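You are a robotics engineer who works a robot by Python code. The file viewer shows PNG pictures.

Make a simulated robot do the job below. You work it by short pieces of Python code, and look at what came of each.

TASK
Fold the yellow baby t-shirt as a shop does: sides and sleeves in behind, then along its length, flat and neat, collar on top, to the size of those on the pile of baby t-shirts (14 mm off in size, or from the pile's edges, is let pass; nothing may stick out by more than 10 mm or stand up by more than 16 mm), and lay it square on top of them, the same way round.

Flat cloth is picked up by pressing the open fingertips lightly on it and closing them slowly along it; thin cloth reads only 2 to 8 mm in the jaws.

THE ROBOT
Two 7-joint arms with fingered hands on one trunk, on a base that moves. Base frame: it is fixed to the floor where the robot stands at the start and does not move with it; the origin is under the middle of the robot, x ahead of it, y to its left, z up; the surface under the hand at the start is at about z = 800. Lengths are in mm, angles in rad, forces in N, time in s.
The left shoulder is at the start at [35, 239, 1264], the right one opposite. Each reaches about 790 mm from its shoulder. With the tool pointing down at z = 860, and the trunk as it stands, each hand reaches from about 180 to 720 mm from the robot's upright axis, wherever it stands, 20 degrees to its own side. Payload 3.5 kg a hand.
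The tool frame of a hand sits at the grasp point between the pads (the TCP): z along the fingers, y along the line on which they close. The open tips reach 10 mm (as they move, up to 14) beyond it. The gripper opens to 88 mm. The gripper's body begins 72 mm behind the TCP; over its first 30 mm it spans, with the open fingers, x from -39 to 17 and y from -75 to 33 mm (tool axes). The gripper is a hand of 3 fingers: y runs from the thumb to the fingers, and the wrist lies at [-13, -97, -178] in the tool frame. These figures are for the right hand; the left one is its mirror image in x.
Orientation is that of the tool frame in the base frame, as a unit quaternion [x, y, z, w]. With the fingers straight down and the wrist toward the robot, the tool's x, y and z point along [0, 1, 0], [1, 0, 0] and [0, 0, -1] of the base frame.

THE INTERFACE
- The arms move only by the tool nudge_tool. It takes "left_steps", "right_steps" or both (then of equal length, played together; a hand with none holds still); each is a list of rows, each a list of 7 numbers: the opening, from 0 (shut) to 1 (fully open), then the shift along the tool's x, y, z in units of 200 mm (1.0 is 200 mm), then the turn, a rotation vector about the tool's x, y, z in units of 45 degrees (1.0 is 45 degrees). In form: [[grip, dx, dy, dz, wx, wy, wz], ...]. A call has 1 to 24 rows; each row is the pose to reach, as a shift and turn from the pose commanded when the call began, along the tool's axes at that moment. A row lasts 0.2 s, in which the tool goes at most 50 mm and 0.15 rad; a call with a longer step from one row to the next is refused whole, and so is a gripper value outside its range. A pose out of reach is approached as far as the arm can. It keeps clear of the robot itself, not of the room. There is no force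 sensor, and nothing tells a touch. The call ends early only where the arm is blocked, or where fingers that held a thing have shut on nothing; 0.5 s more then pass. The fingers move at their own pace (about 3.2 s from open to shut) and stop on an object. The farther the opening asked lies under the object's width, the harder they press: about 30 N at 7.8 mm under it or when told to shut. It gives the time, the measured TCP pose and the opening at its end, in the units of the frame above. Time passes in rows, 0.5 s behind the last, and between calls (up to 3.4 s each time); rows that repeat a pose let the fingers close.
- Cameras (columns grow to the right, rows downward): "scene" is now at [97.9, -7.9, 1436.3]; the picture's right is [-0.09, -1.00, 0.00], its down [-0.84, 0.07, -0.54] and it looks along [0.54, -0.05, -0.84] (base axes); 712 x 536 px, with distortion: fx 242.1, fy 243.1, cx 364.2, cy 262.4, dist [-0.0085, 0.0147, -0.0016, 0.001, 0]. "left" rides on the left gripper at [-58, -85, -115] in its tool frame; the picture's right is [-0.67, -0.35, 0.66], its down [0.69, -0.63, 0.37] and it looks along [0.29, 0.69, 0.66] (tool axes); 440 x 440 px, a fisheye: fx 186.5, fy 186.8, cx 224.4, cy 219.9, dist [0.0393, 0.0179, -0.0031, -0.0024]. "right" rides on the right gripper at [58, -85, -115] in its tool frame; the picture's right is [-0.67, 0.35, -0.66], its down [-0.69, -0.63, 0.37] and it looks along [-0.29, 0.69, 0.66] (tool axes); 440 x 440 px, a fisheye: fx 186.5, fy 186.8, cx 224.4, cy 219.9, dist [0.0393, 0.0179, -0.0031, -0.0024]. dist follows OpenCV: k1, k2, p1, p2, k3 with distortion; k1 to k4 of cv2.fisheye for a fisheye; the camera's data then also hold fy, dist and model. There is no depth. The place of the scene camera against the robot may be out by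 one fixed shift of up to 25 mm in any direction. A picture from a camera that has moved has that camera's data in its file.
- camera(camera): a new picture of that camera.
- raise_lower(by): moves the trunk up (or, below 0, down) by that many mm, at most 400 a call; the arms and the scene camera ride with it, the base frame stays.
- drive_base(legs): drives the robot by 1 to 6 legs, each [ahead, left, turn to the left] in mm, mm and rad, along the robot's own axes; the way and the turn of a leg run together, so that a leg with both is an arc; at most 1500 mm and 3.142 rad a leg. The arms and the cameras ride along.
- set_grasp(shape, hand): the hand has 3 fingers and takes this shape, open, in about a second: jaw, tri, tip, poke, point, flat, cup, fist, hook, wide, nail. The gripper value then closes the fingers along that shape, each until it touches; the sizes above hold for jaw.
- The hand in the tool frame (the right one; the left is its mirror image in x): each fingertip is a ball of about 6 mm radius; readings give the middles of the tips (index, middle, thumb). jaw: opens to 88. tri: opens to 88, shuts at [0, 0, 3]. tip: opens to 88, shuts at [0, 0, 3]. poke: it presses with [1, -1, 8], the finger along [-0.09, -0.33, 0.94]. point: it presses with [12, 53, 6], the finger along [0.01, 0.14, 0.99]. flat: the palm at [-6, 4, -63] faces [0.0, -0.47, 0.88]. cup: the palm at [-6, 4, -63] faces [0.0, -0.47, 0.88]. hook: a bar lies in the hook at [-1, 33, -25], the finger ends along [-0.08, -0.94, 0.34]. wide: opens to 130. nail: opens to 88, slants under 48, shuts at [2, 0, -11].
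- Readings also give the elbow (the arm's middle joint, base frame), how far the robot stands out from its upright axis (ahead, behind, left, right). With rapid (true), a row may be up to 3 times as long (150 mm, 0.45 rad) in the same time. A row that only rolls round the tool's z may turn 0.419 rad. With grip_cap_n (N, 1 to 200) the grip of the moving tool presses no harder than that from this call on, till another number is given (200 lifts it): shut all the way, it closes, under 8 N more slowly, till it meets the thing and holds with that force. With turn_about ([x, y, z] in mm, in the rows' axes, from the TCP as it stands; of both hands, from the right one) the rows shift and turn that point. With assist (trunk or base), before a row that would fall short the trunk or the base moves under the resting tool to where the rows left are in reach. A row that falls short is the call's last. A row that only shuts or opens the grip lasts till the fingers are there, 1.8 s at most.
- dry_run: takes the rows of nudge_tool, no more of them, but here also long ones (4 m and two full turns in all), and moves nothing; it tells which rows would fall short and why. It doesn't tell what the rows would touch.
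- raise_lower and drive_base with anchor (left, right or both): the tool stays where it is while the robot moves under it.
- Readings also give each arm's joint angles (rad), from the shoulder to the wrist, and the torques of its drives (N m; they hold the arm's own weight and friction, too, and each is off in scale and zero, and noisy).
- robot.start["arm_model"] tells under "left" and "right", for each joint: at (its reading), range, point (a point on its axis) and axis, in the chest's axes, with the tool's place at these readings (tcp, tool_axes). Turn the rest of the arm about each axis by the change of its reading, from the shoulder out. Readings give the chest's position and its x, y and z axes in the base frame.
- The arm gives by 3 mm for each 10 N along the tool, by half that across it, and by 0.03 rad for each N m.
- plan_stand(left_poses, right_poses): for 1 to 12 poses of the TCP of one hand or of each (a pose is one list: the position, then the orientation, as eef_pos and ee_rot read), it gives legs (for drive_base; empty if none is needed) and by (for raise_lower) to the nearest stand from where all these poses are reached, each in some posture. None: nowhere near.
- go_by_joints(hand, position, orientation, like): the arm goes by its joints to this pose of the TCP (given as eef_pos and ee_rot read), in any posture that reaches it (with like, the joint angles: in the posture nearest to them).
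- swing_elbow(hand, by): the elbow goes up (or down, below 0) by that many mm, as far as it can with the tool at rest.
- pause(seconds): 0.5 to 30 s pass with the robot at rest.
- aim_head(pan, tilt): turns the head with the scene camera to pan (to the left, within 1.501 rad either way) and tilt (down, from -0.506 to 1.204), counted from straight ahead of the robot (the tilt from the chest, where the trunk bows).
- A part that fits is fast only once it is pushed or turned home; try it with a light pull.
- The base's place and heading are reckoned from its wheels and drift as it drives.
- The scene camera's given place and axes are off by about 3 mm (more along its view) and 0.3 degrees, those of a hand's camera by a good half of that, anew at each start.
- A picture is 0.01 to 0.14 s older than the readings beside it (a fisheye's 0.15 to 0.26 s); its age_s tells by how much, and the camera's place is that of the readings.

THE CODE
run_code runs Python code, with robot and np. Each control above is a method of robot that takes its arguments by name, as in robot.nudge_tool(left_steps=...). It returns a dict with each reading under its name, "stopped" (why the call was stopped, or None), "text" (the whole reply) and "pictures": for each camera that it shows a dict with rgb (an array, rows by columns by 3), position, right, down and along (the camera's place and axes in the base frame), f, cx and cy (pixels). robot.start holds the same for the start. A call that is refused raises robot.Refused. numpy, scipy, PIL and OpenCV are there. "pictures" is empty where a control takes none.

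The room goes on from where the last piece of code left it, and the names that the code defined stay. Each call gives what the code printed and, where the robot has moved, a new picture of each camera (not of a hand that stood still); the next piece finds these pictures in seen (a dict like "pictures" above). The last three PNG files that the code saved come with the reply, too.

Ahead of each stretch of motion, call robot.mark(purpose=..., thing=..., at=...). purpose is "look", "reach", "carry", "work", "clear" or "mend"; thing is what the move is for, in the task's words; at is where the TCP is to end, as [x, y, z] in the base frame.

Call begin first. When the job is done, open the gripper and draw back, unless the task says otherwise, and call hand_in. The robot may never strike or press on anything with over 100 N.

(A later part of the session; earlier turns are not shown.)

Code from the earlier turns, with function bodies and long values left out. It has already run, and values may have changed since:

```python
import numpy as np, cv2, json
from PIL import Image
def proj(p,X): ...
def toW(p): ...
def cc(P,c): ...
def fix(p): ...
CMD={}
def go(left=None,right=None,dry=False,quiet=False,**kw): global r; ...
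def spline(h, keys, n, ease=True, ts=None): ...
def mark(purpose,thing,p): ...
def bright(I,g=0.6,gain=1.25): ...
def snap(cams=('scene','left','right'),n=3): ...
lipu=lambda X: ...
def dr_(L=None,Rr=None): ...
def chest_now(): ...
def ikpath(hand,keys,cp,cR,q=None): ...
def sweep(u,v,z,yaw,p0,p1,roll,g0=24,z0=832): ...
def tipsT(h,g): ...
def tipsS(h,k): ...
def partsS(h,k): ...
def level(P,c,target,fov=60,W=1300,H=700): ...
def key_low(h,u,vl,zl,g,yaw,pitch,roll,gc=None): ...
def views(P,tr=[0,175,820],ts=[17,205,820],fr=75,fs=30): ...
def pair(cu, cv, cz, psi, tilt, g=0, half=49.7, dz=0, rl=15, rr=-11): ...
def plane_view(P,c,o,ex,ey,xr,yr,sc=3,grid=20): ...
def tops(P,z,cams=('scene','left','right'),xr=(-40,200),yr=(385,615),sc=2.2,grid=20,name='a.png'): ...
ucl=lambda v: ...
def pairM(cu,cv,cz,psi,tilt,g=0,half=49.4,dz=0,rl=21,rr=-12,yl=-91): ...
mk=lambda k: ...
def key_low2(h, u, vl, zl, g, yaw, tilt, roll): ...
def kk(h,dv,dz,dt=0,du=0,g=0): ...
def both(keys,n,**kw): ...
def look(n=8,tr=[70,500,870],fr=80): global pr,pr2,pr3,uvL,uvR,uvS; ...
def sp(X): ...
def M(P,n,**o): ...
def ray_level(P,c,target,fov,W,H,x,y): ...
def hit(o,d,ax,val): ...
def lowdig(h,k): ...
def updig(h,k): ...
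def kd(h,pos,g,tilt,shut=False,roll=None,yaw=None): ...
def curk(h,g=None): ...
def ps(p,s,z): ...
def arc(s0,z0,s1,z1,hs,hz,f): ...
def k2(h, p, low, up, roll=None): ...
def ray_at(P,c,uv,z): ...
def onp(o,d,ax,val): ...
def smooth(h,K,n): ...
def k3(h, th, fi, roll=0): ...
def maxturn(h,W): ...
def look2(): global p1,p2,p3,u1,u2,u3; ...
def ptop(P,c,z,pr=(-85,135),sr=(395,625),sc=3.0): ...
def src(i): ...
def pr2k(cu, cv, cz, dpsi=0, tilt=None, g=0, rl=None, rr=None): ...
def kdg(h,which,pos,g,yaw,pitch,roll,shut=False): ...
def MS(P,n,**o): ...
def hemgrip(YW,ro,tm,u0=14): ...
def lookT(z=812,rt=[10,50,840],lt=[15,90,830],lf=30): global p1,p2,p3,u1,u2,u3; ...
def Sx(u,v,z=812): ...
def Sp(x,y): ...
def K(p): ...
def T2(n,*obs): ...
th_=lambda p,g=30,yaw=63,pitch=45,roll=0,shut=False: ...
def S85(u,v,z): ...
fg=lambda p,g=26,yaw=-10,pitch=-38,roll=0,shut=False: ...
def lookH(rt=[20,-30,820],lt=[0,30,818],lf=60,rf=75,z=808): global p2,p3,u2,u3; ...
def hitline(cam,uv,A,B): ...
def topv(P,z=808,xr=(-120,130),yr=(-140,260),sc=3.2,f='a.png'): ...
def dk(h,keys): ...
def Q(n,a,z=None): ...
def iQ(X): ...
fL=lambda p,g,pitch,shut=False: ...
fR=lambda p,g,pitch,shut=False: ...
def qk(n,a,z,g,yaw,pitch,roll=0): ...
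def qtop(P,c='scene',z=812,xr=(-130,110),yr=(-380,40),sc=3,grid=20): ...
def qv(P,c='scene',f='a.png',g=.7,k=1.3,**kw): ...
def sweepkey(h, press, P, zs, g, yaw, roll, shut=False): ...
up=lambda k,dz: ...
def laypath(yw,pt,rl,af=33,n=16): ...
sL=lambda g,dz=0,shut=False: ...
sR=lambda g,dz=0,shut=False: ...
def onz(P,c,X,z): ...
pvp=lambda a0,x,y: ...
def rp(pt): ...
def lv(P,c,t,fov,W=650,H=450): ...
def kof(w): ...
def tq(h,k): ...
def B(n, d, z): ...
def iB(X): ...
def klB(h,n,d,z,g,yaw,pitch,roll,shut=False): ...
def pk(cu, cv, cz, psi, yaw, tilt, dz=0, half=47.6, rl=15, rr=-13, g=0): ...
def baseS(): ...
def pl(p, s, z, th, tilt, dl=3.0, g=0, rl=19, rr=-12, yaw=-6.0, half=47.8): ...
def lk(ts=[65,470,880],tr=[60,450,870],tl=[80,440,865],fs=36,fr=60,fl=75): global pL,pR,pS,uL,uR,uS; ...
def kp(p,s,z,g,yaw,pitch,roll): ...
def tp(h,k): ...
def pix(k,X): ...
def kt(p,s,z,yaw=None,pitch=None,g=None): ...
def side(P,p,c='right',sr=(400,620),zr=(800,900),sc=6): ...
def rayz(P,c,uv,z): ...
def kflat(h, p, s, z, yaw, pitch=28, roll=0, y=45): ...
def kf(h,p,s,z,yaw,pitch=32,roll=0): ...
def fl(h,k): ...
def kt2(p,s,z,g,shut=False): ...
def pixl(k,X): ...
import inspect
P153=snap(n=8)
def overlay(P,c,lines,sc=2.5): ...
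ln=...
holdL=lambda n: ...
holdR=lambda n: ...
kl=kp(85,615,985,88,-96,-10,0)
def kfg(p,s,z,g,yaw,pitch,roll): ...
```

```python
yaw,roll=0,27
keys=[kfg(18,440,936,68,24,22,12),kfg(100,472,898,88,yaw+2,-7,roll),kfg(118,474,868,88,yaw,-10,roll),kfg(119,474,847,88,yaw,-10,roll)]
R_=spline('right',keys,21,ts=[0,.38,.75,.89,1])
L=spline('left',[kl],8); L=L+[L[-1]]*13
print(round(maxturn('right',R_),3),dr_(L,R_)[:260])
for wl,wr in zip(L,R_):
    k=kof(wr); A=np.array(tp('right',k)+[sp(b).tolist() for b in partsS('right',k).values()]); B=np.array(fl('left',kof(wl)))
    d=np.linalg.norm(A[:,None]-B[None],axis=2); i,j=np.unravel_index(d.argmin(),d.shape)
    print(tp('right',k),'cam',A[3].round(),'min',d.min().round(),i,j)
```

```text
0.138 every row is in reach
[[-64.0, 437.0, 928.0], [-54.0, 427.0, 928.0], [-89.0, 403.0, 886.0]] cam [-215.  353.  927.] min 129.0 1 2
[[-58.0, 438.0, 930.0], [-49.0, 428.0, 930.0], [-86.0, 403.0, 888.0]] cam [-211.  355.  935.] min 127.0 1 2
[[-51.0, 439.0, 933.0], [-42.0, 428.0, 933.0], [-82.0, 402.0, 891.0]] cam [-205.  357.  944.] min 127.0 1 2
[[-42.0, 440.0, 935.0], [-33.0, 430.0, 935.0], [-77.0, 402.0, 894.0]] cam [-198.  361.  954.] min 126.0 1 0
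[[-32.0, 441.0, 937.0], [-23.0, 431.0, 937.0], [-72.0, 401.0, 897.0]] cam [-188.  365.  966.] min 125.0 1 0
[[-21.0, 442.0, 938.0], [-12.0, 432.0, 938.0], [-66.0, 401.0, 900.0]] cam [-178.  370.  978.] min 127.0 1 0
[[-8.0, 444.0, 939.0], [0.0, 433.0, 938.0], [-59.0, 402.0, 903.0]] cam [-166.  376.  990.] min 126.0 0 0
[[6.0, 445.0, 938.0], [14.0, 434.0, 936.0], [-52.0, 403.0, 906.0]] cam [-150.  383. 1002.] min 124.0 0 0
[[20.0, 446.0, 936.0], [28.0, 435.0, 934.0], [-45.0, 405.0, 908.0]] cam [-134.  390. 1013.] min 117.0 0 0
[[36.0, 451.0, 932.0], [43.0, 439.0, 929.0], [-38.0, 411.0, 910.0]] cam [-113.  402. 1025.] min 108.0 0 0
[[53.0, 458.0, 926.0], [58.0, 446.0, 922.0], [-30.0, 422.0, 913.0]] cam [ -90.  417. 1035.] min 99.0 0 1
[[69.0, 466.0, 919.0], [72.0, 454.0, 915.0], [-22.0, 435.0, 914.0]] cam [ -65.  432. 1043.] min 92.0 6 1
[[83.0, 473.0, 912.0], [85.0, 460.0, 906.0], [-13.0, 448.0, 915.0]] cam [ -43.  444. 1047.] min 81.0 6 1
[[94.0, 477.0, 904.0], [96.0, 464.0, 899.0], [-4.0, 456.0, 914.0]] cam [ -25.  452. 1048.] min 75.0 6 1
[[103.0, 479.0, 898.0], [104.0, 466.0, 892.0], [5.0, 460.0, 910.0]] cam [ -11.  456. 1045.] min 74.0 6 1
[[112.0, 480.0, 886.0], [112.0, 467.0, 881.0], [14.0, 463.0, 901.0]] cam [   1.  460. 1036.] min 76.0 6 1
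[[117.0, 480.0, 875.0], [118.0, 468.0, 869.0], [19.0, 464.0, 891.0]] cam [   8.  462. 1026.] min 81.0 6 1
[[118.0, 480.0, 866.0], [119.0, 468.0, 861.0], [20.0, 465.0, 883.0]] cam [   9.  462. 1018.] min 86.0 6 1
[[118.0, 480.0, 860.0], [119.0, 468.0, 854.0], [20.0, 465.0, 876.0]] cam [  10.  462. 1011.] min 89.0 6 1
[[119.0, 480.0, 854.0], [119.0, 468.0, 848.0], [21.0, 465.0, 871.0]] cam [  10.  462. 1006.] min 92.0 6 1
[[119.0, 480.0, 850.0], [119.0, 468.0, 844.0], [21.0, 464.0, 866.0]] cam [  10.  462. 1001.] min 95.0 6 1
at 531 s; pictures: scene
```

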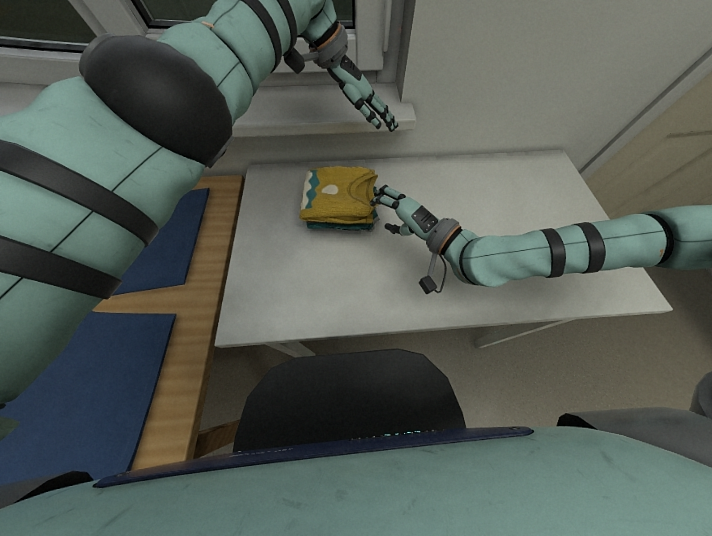

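```python
yaw,roll,pit=0,27,-8
keys=[kfg(18,440,936,68,24,22,12),kfg(100,472,899,88,yaw+2,-6,roll),kfg(118,474,869,88,yaw,pit,roll),kfg(119,474,847,88,yaw,pit,roll)]
R_=spline('right',keys,20,ts=[0,.38,.75,.89,1])
L=spline('left',[kl],8); L=L+[L[-1]]*12
d=dr_(L,R_); print(round(maxturn('right',R_),3),d[:200]); assert d.startswith('every row') and maxturn('right',R_)<0.149
mark('reach','far edge of the yellow t-shirt',keys[-1][:3])
go(left=L,right=R_,grip_cap_n=8)
P154=snap(n=8)
Image.fromarray(ptop(P154,'left',850,sc=4)).save('a.png')
I,pR,uR=level(P154,'right',[80,470,855],fov=70,W=1300,H=900); Image.fromarray(np.asarray(bright(I,.6,1.5))).save('b.png')
I,pL,uL=level(P154,'left',ps(80,490,855),fov=32,W=1300,H=900); Image.fromarray(np.asarray(bright(I,.6,1.5))).save('c.png')
```

```text
0.145 every row is in reach
["left joints allow a turn about the tool's z of: [0.175, -3.142]", "right joints allow a turn about the tool's z of: [0.0, -1.571]"]
t 535.4 stopped None chest z 1149.3
left S [150.5 602.8 984.6] cmd [150.9 602.2 985. ] ypr [-96.   -9.9   0. ] open 80.5 q [1.47, 0.37, -0.44, 0.7, 1.97, -2.11, -0.47]
    tips [[133.1, 522.0, 991.8], [149.9, 510.8, 985.8], [110.9, 553.2, 1016.5]] tool [[-8.9, 79.7, -21.3], [9.0, 89.9, -17.0], [-34.2, 47.1, -40.7]] tq [16.34, 4.87, 4.03, 4.22, 0.37, 0.26, -0.02]
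right S [120.3 458.5 858.4] cmd [120.9 458.4 858.2] ypr [ 0.1 -8.  27. ] open 82.5 q [2.05, 0.48, -2.54, 1.47, 2.58, 0.1, 0.71]
    tips [[168.5, 463.9, 852.3], [168.4, 452.5, 844.6], [70.6, 458.7, 864.5]] tool [[5.1, 48.6, 1.9], [-8.5, 49.6, 3.5], [-0.1, -50.0, 0.9]] tq [16.08, 4.05, 1.22, -2.79, -0.04, 0.25, -0.03]
at 535 s; pictures: scene, right, left, a.png, b.png, c.png
```

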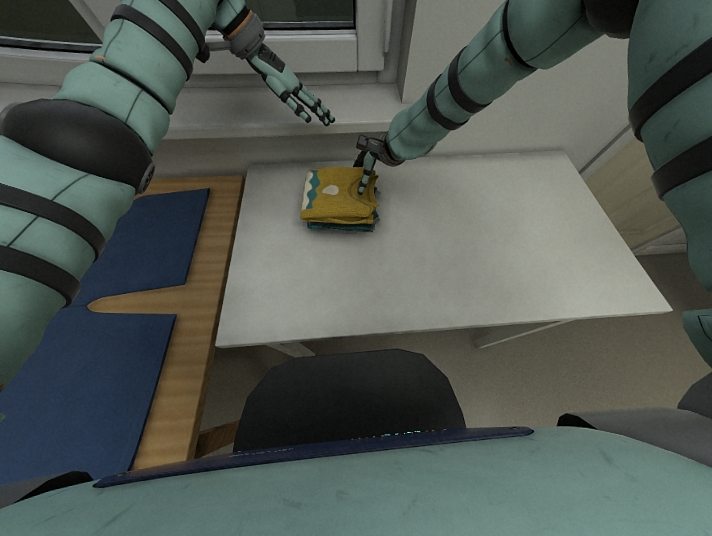

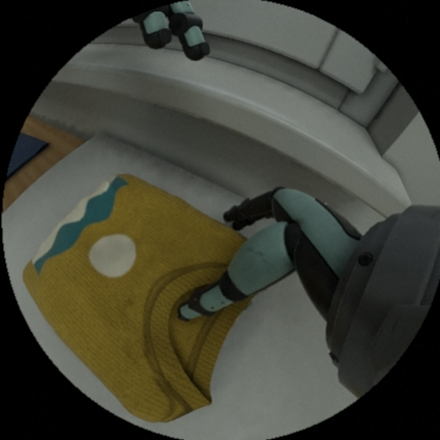

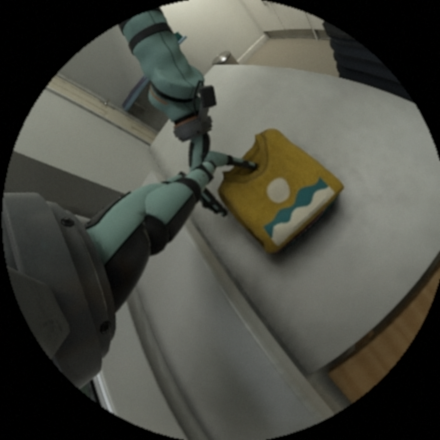

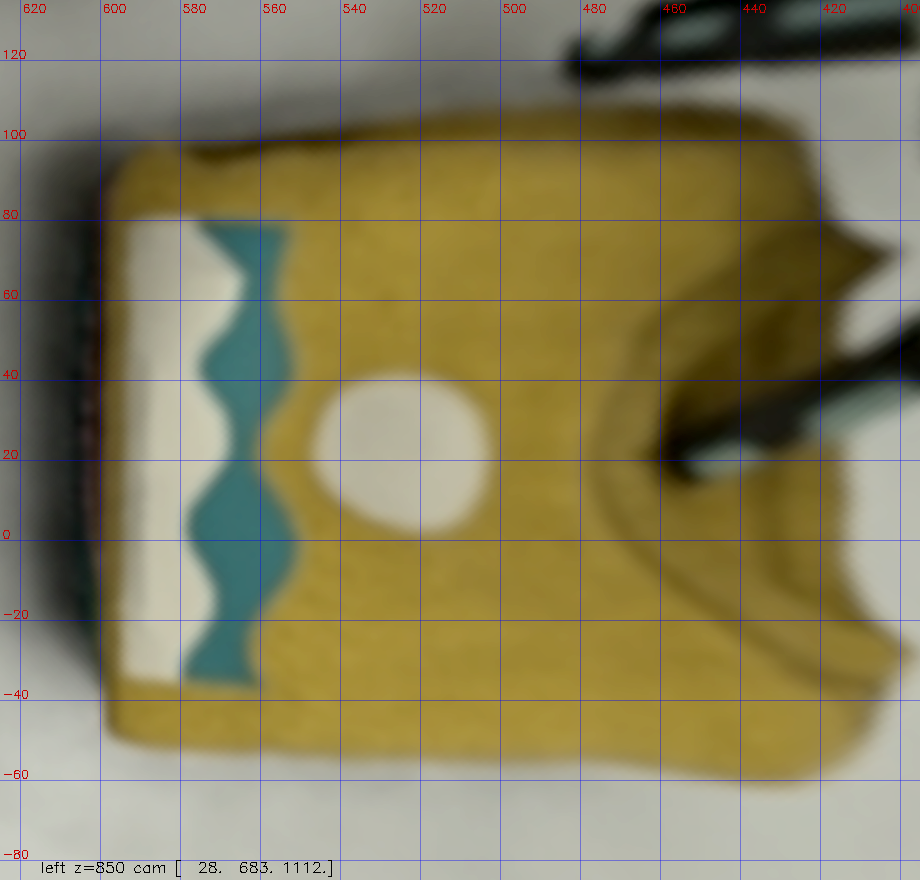

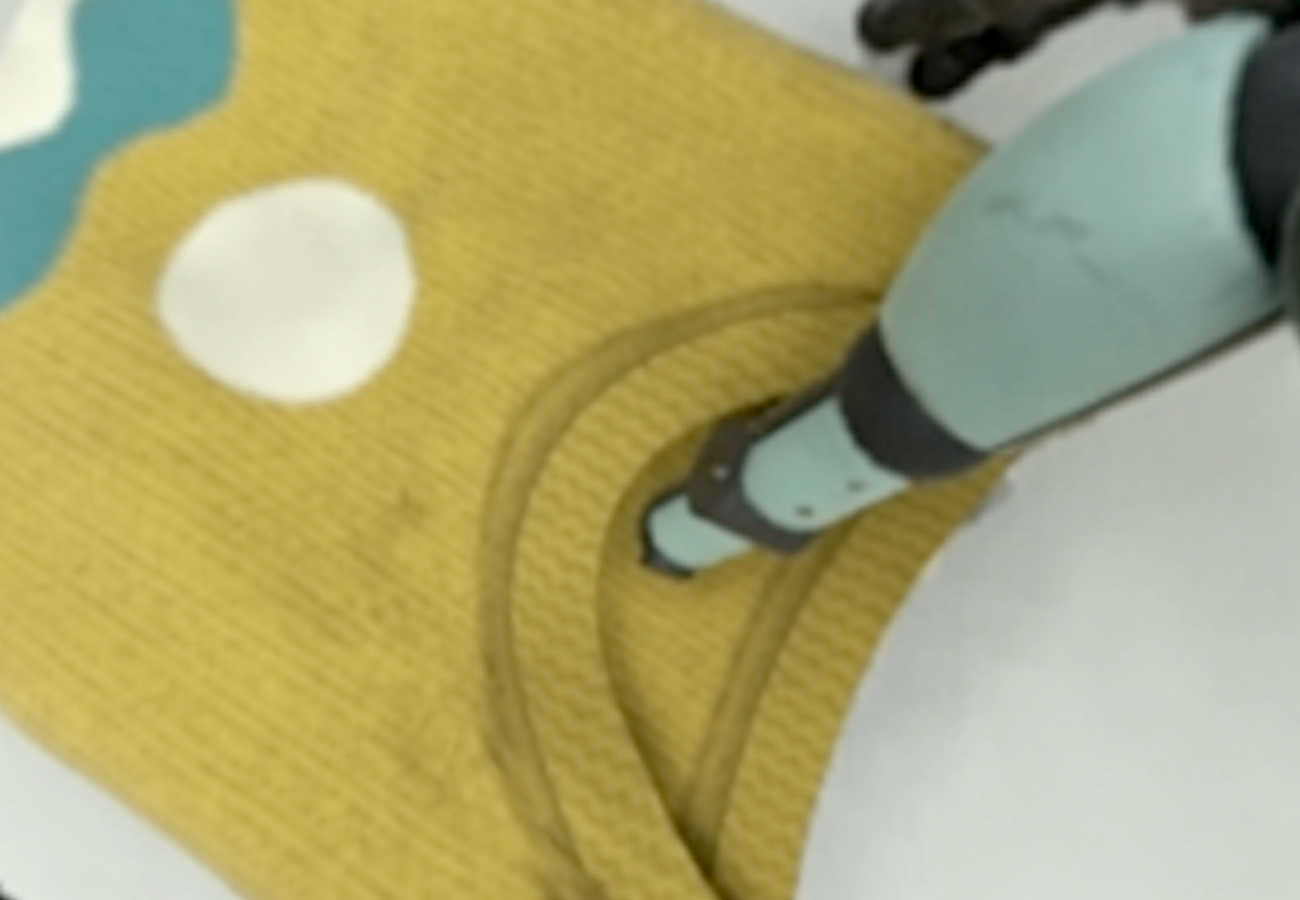

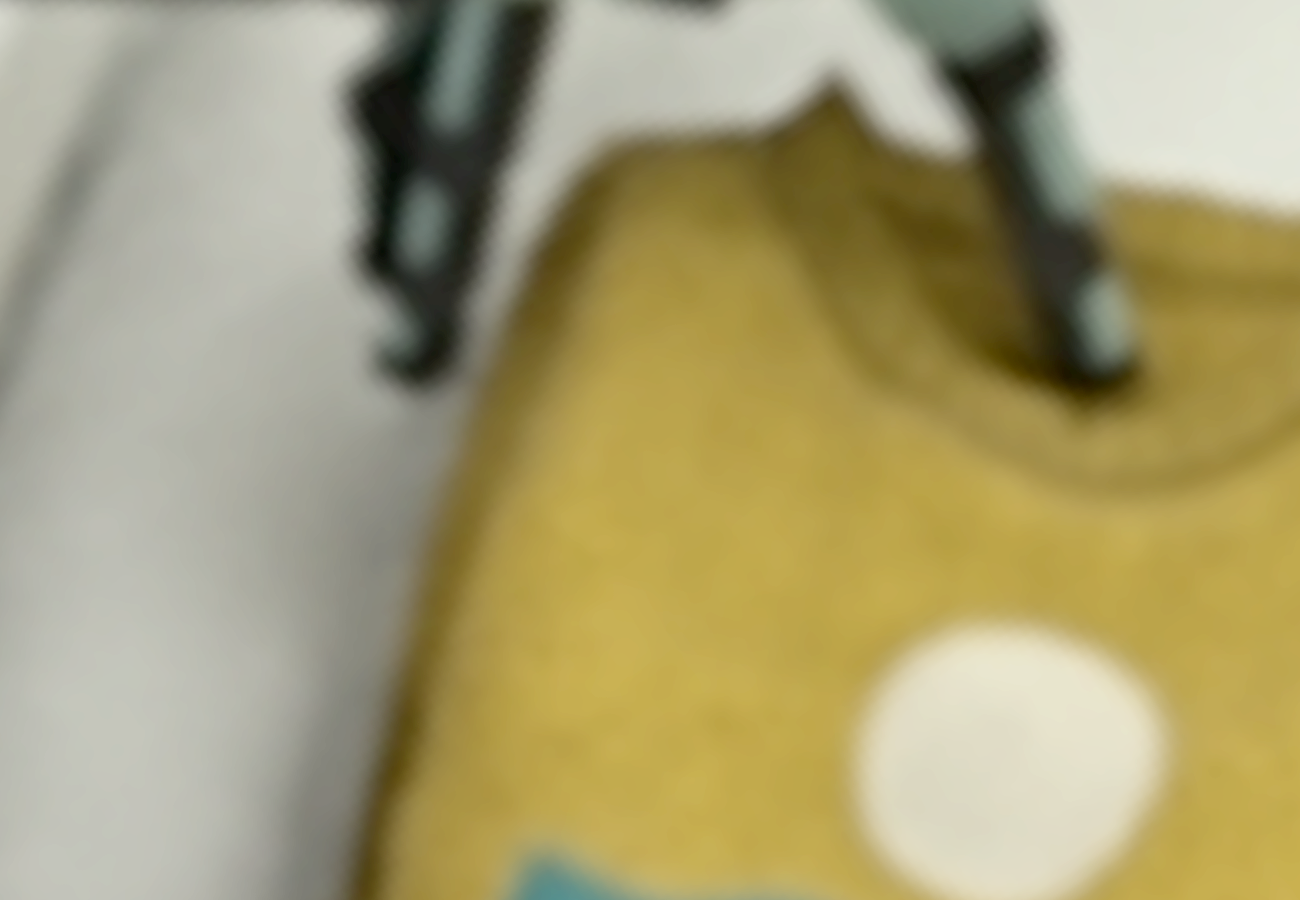

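```python
def kth(p,s,z,g,yaw,pitch,roll): return kdg('right','thumb',ps(p,s,z),g,yaw,pitch,roll)
ks=[kth(21,464,860,88,0,-6.5,27),kth(21,464,857,87,0,-5.5,27)]+[kth(21,464,857,g,0,-5.5,27) for g in (83,79,75,71,68,66)]
for k in ks: print(tp('right',k))
R_=[mk(k) for k in ks]
d=dr_(holdL(len(R_)),R_); print(d[:200]); assert d.startswith('every row')
mark('work','far edge of the yellow t-shirt',ks[-1][:3])
go(right=R_)
P155=snap(n=8)
def views(P):
    global pR,uR,pL,uL
    Image.fromarray(ptop(P,'left',850,sc=4)).save('a.png')
    I,pR,uR=level(P,'right',[80,480,855],fov=90,W=1300,H=900); Image.fromarray(np.asarray(bright(I,.6,1.5))).save('b.png')
    Image.fromarray(ptop(P,'scene',860,sc=4)).save('c.png')
views(P155)
```

```text
[[120.0, 480.0, 849.0], [121.0, 467.0, 844.0], [21.0, 464.0, 860.0]]
[[119.0, 480.0, 848.0], [120.0, 467.0, 843.0], [21.0, 464.0, 857.0]]
[[115.0, 480.0, 849.0], [116.0, 467.0, 843.0], [21.0, 464.0, 857.0]]
[[111.0, 479.0, 849.0], [112.0, 466.0, 843.0], [21.0, 464.0, 857.0]]
[[107.0, 479.0, 849.0], [108.0, 466.0, 844.0], [21.0, 464.0, 857.0]]
[[103.0, 478.0, 850.0], [104.0, 465.0, 844.0], [21.0, 464.0, 857.0]]
[[100.0, 478.0, 850.0], [101.0, 465.0, 844.0], [21.0, 464.0, 857.0]]
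[[98.0, 478.0, 850.0], [99.0, 465.0, 845.0], [21.0, 464.0, 857.0]]
every row is in reach
["right joints allow a turn about the tool's z of: [0.0, -0.524]"]
t 537.5 stopped None chest z 1150.7
left S [150.6 602.9 984.6] cmd [150.9 602.2 985. ] ypr [-96.   -9.9   0. ] open 80.5 q [1.47, 0.37, -0.44, 0.69, 1.96, -2.11, -0.48]
    tips [[133.1, 522.1, 991.8], [149.9, 510.9, 985.8], [110.9, 553.3, 1016.5]] tool [[-8.9, 79.7, -21.3], [9.0, 89.9, -17.0], [-34.2, 47.1, -40.7]] tq [15.94, 5.04, 4.2, 4.62, 0.42, 0.26, -0.01]
right S [110.8 457.7 855.2] cmd [111.  457.9 855.4] ypr [ 0.1 -5.6 26.8] open 54.8 q [2.07, 0.45, -2.58, 1.54, 2.67, 0.22, 0.58]
    tips [[142.3, 464.2, 851.1], [146.8, 451.8, 844.5], [81.6, 458.4, 855.1]] tool [[5.3, 31.8, 3.8], [-8.5, 36.9, 3.7], [-0.7, -29.0, 3.0]] tq [15.62, 3.88, 1.07, -2.7, -0.07, 0.16, 0.0]
at 538 s; pictures: scene, right, a.png, b.png, c.png
```

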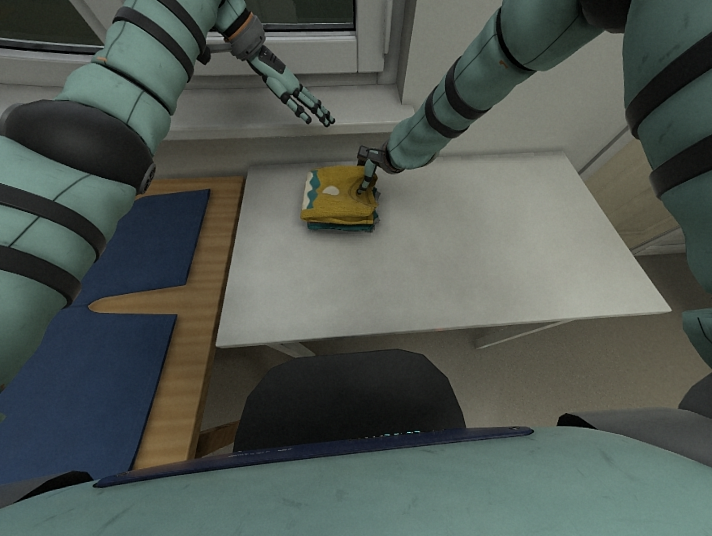

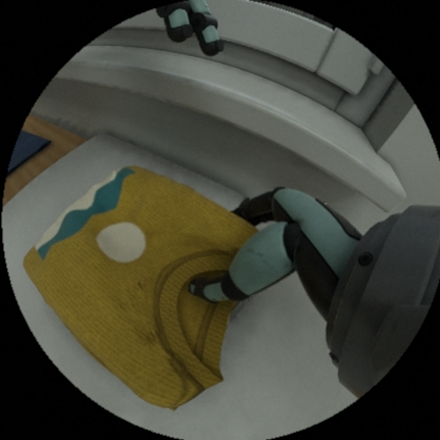

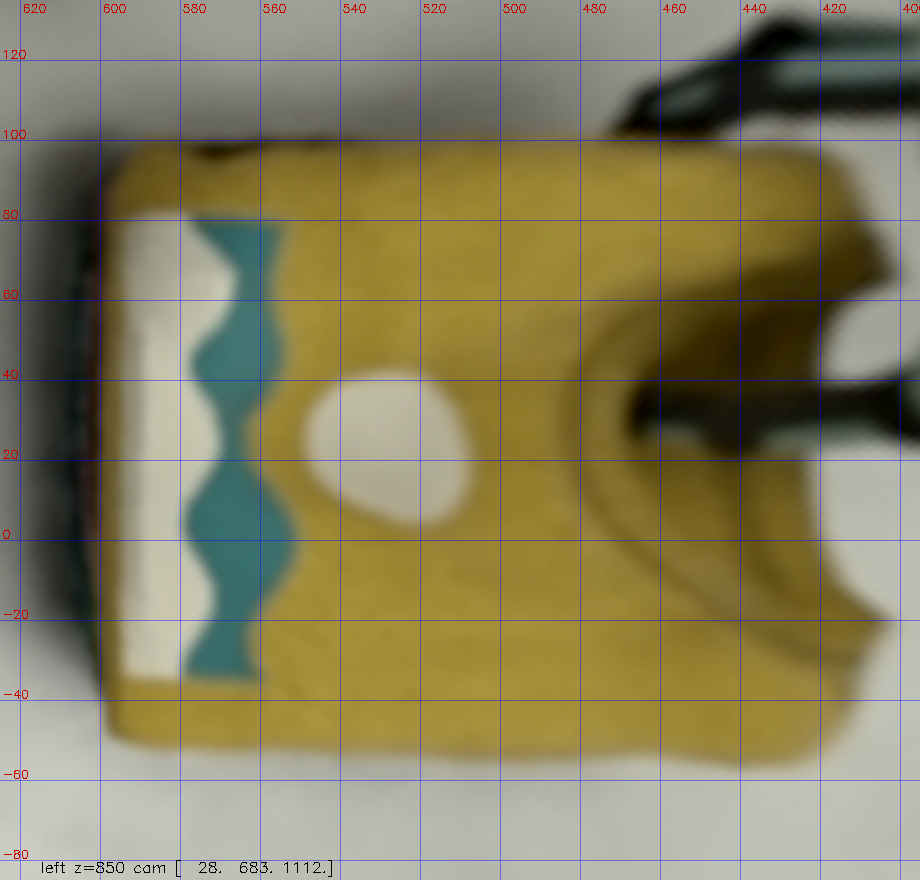

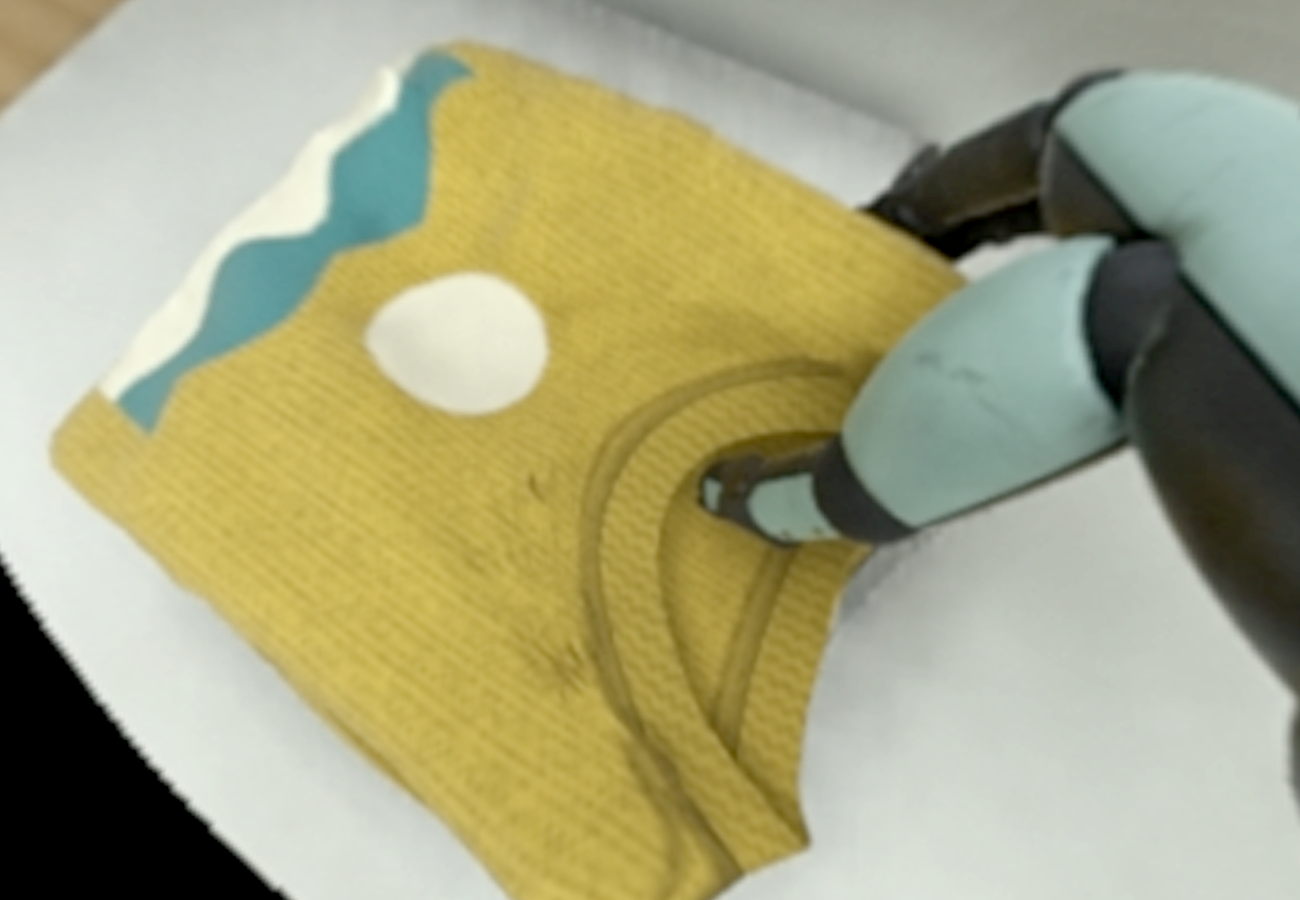

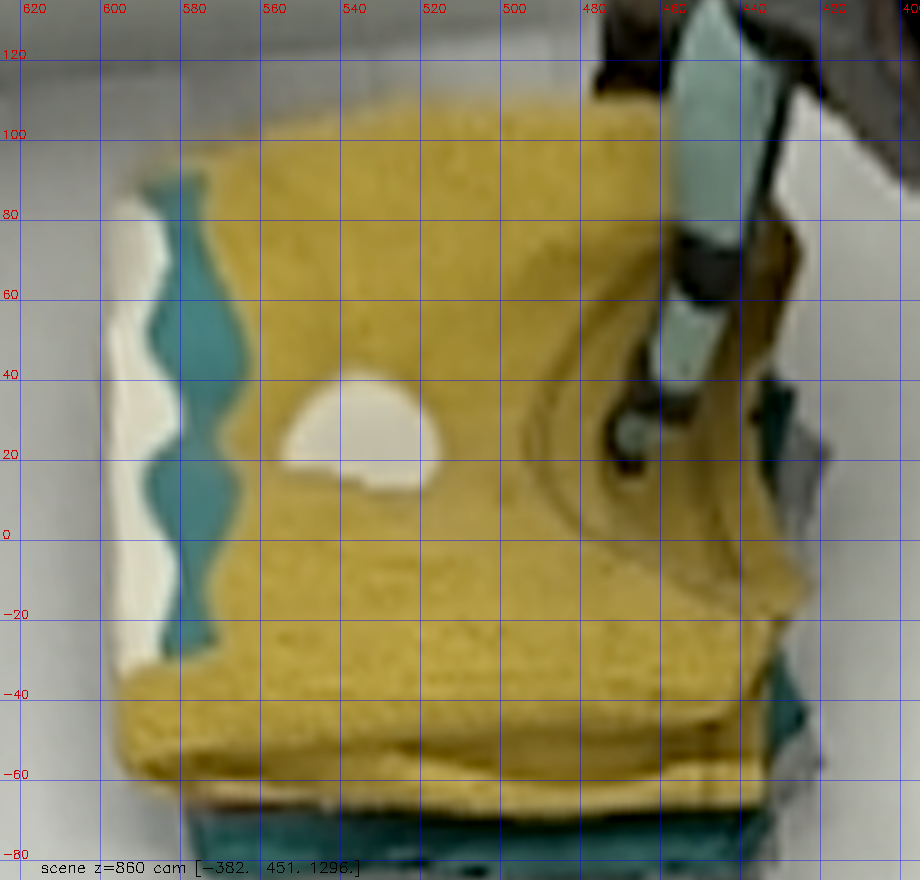

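```python
ks=[kth(21,464,857,72,0,-5.5,27),kth(21,464,857,78,0,-5.5,27),kth(21,464,858,84,0,-5.5,27),kth(21,464,860,88,0,-5.5,27),kth(21,463,867,88,0,-5.5,27),kth(20,461,879,88,0,-5,27),kth(17,457,893,88,1,-4,27),kth(11,450,905,88,2,-2,27)]
for k in ks: print(tp('right',k))
R_=[mk(k) for k in ks]
d=dr_(holdL(len(R_)),R_); print(d[:200]); assert d.startswith('every row')
mark('clear','yellow t-shirt',ks[-1][:3])
go(right=R_)
P156=snap(n=8)
views(P156)
```

```text
[[104.0, 478.0, 850.0], [105.0, 466.0, 844.0], [21.0, 464.0, 857.0]]
[[110.0, 479.0, 849.0], [111.0, 466.0, 843.0], [21.0, 464.0, 857.0]]
[[116.0, 480.0, 850.0], [117.0, 467.0, 844.0], [21.0, 464.0, 858.0]]
[[120.0, 480.0, 851.0], [121.0, 467.0, 846.0], [21.0, 464.0, 860.0]]
[[120.0, 479.0, 858.0], [121.0, 466.0, 852.0], [21.0, 463.0, 867.0]]
[[119.0, 477.0, 871.0], [120.0, 464.0, 865.0], [20.0, 461.0, 879.0]]
[[116.0, 475.0, 887.0], [117.0, 462.0, 881.0], [17.0, 457.0, 893.0]]
[[110.0, 470.0, 902.0], [112.0, 457.0, 897.0], [11.0, 450.0, 905.0]]
every row is in reach
["right joints allow a turn about the tool's z of: [0.0, -0.524]"]
t 540.0 stopped None chest z 1148.1
left S [151.  602.6 985.3] cmd [150.9 602.2 985. ] ypr [-95.9  -9.9   0. ] open 80.5 q [1.48, 0.37, -0.44, 0.7, 1.97, -2.12, -0.46]
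    tips [[133.7, 521.8, 992.5], [150.5, 510.7, 986.5], [111.5, 553.0, 1017.2]] tool [[-8.9, 79.7, -21.3], [9.0, 89.9, -17.0], [-34.2, 47.1, -40.7]] tq [15.16, 4.8, 4.17, 3.88, 0.36, 0.3, -0.02]
right S [110.8 446.7 905.8] cmd [110.6 446.8 905.4] ypr [ 2.1 -1.9 26.9] open 87.1 q [2.18, 0.56, -2.57, 1.66, 2.7, 0.24, 0.46]
    tips [[158.8, 454.5, 903.5], [160.7, 441.9, 897.5], [60.4, 445.2, 907.3]] tool [[5.1, 48.3, 3.4], [-8.9, 49.9, 2.9], [0.3, -50.5, 0.4]] tq [14.52, 3.56, 1.58, -2.68, -0.12, 0.22, -0.03]
at 540 s; pictures: scene, right, a.png, b.png, c.png
```

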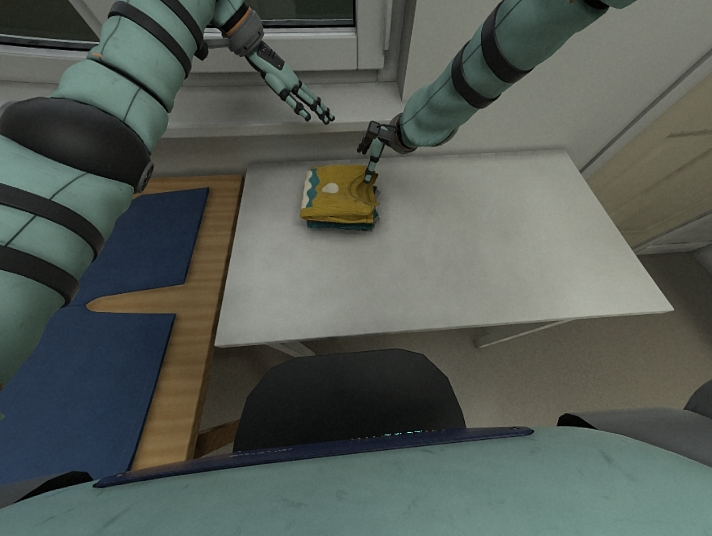

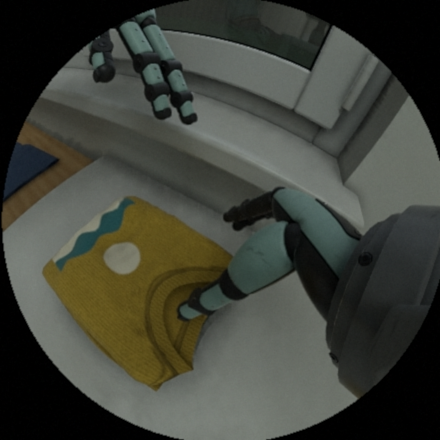

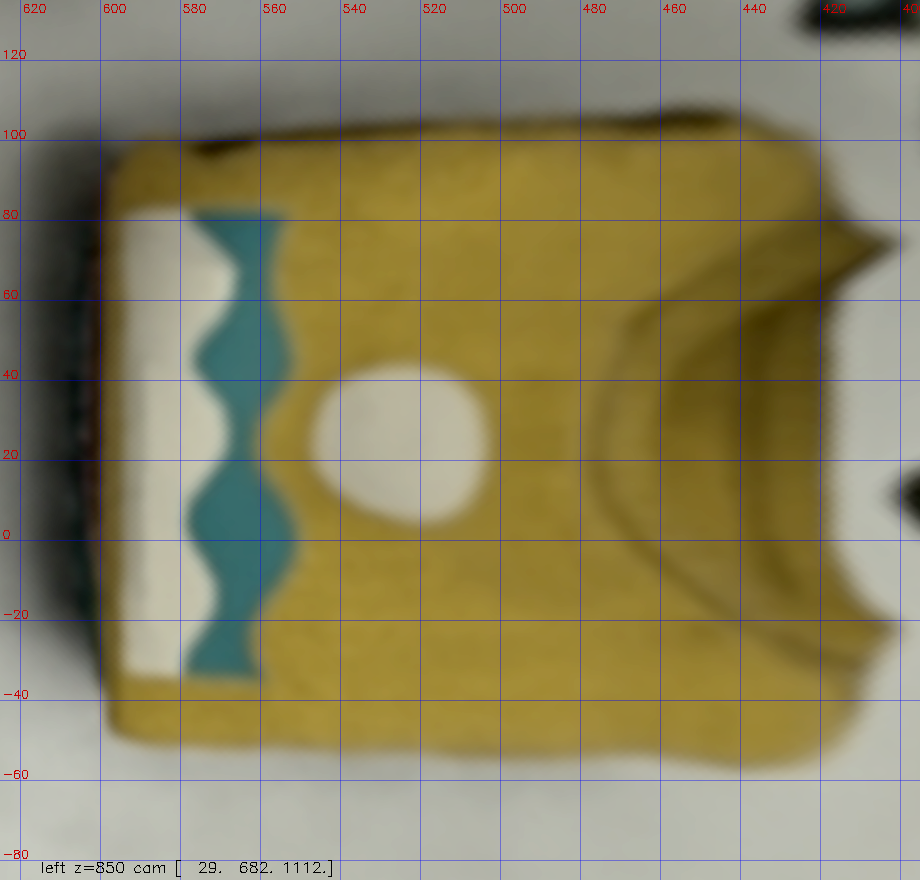

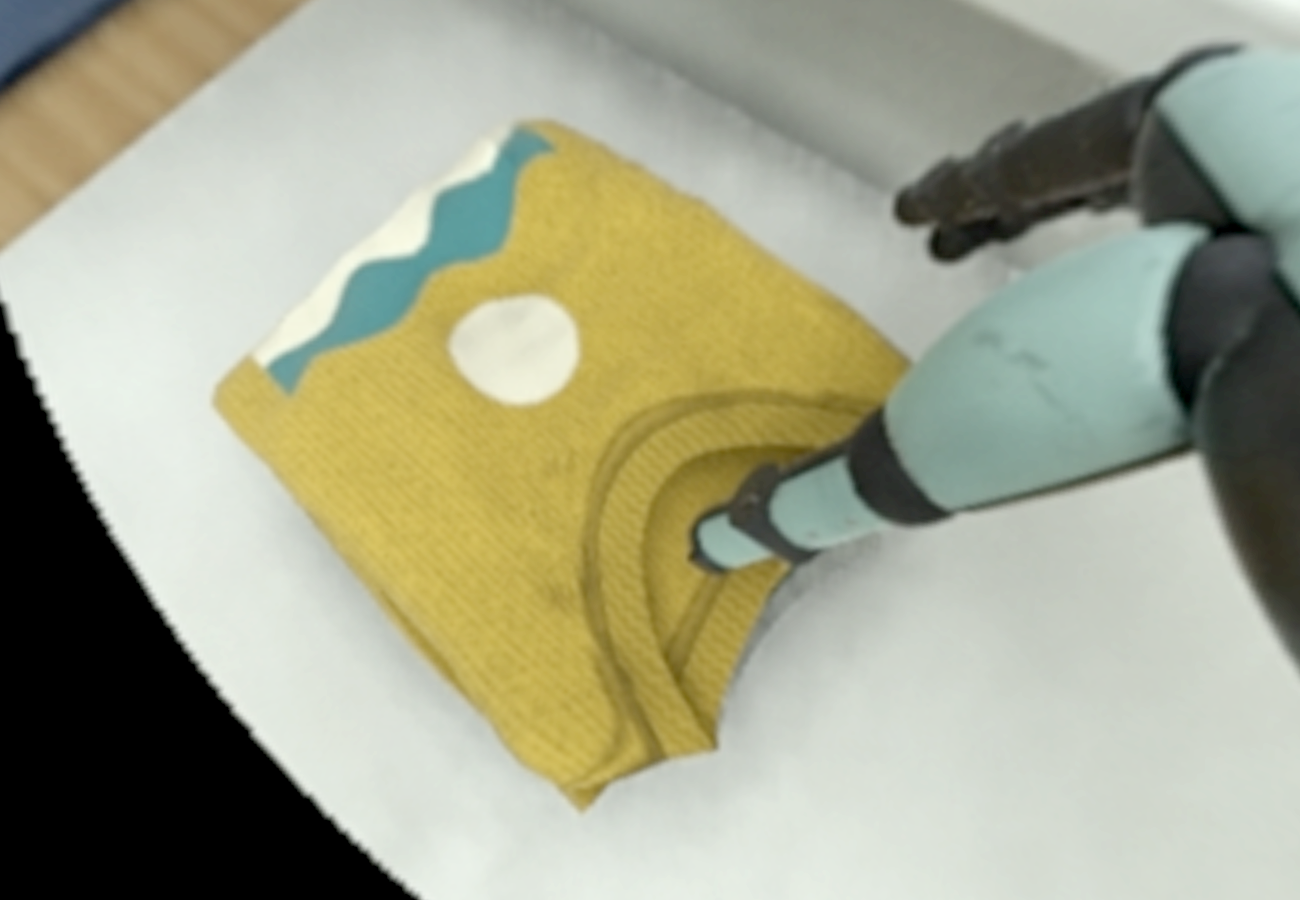

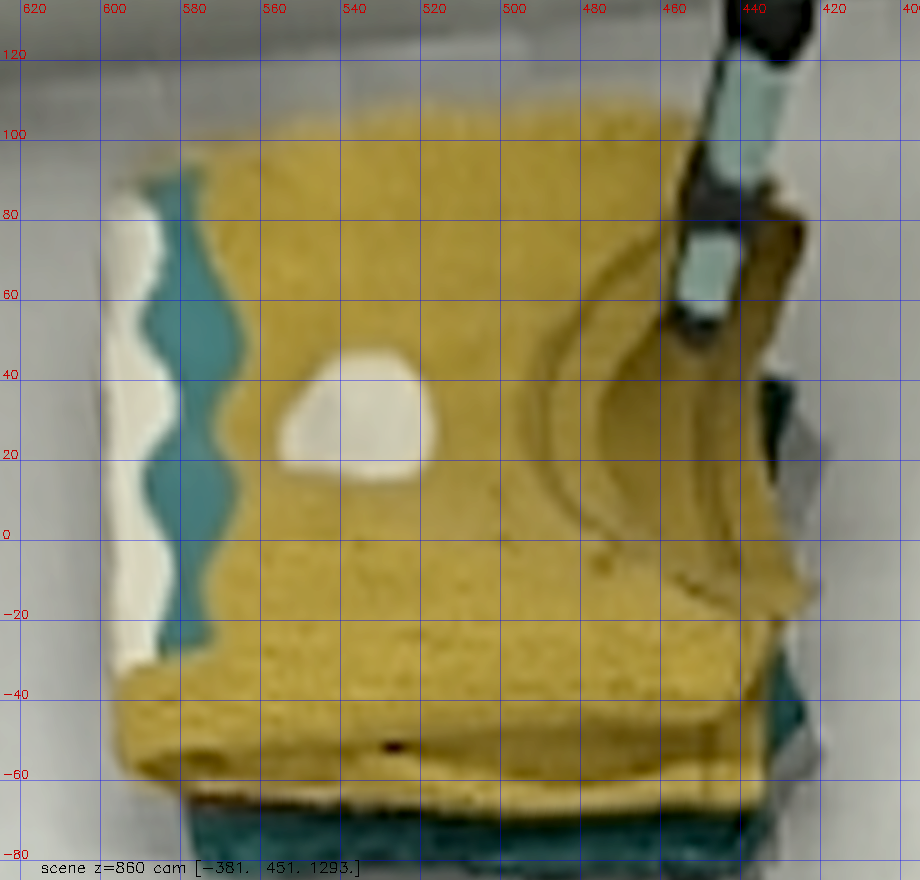

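```python
P157=snap(n=16)
ims=[]
for P in (P153,P154,P155,P157):
    im=ptop(P,'left',850,pr=(60,135),sr=(405,615),sc=5.5)
    ims.append(im)
Image.fromarray(np.vstack(ims)).save('a.png')
ims=[]
for P in (P154,P155,P157):
    I,_,_=level(P,'left',ps(100,480,855),fov=16,W=500,H=800); ims.append(np.asarray(bright(I,.45,1.7)))
Image.fromarray(np.hstack(ims)).save('b.png')
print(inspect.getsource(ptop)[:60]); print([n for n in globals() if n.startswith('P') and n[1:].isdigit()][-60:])
```

```text
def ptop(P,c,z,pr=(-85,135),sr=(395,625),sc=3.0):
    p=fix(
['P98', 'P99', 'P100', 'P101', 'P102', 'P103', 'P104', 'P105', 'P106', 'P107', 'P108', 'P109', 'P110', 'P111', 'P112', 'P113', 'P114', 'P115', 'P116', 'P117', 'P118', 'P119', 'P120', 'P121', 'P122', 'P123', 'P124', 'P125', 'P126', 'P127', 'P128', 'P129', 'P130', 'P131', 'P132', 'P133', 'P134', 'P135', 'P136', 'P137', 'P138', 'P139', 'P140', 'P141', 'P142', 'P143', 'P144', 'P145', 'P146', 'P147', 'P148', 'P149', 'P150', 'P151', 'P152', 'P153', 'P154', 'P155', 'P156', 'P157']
at 540 s; pictures: a.png, b.png
```

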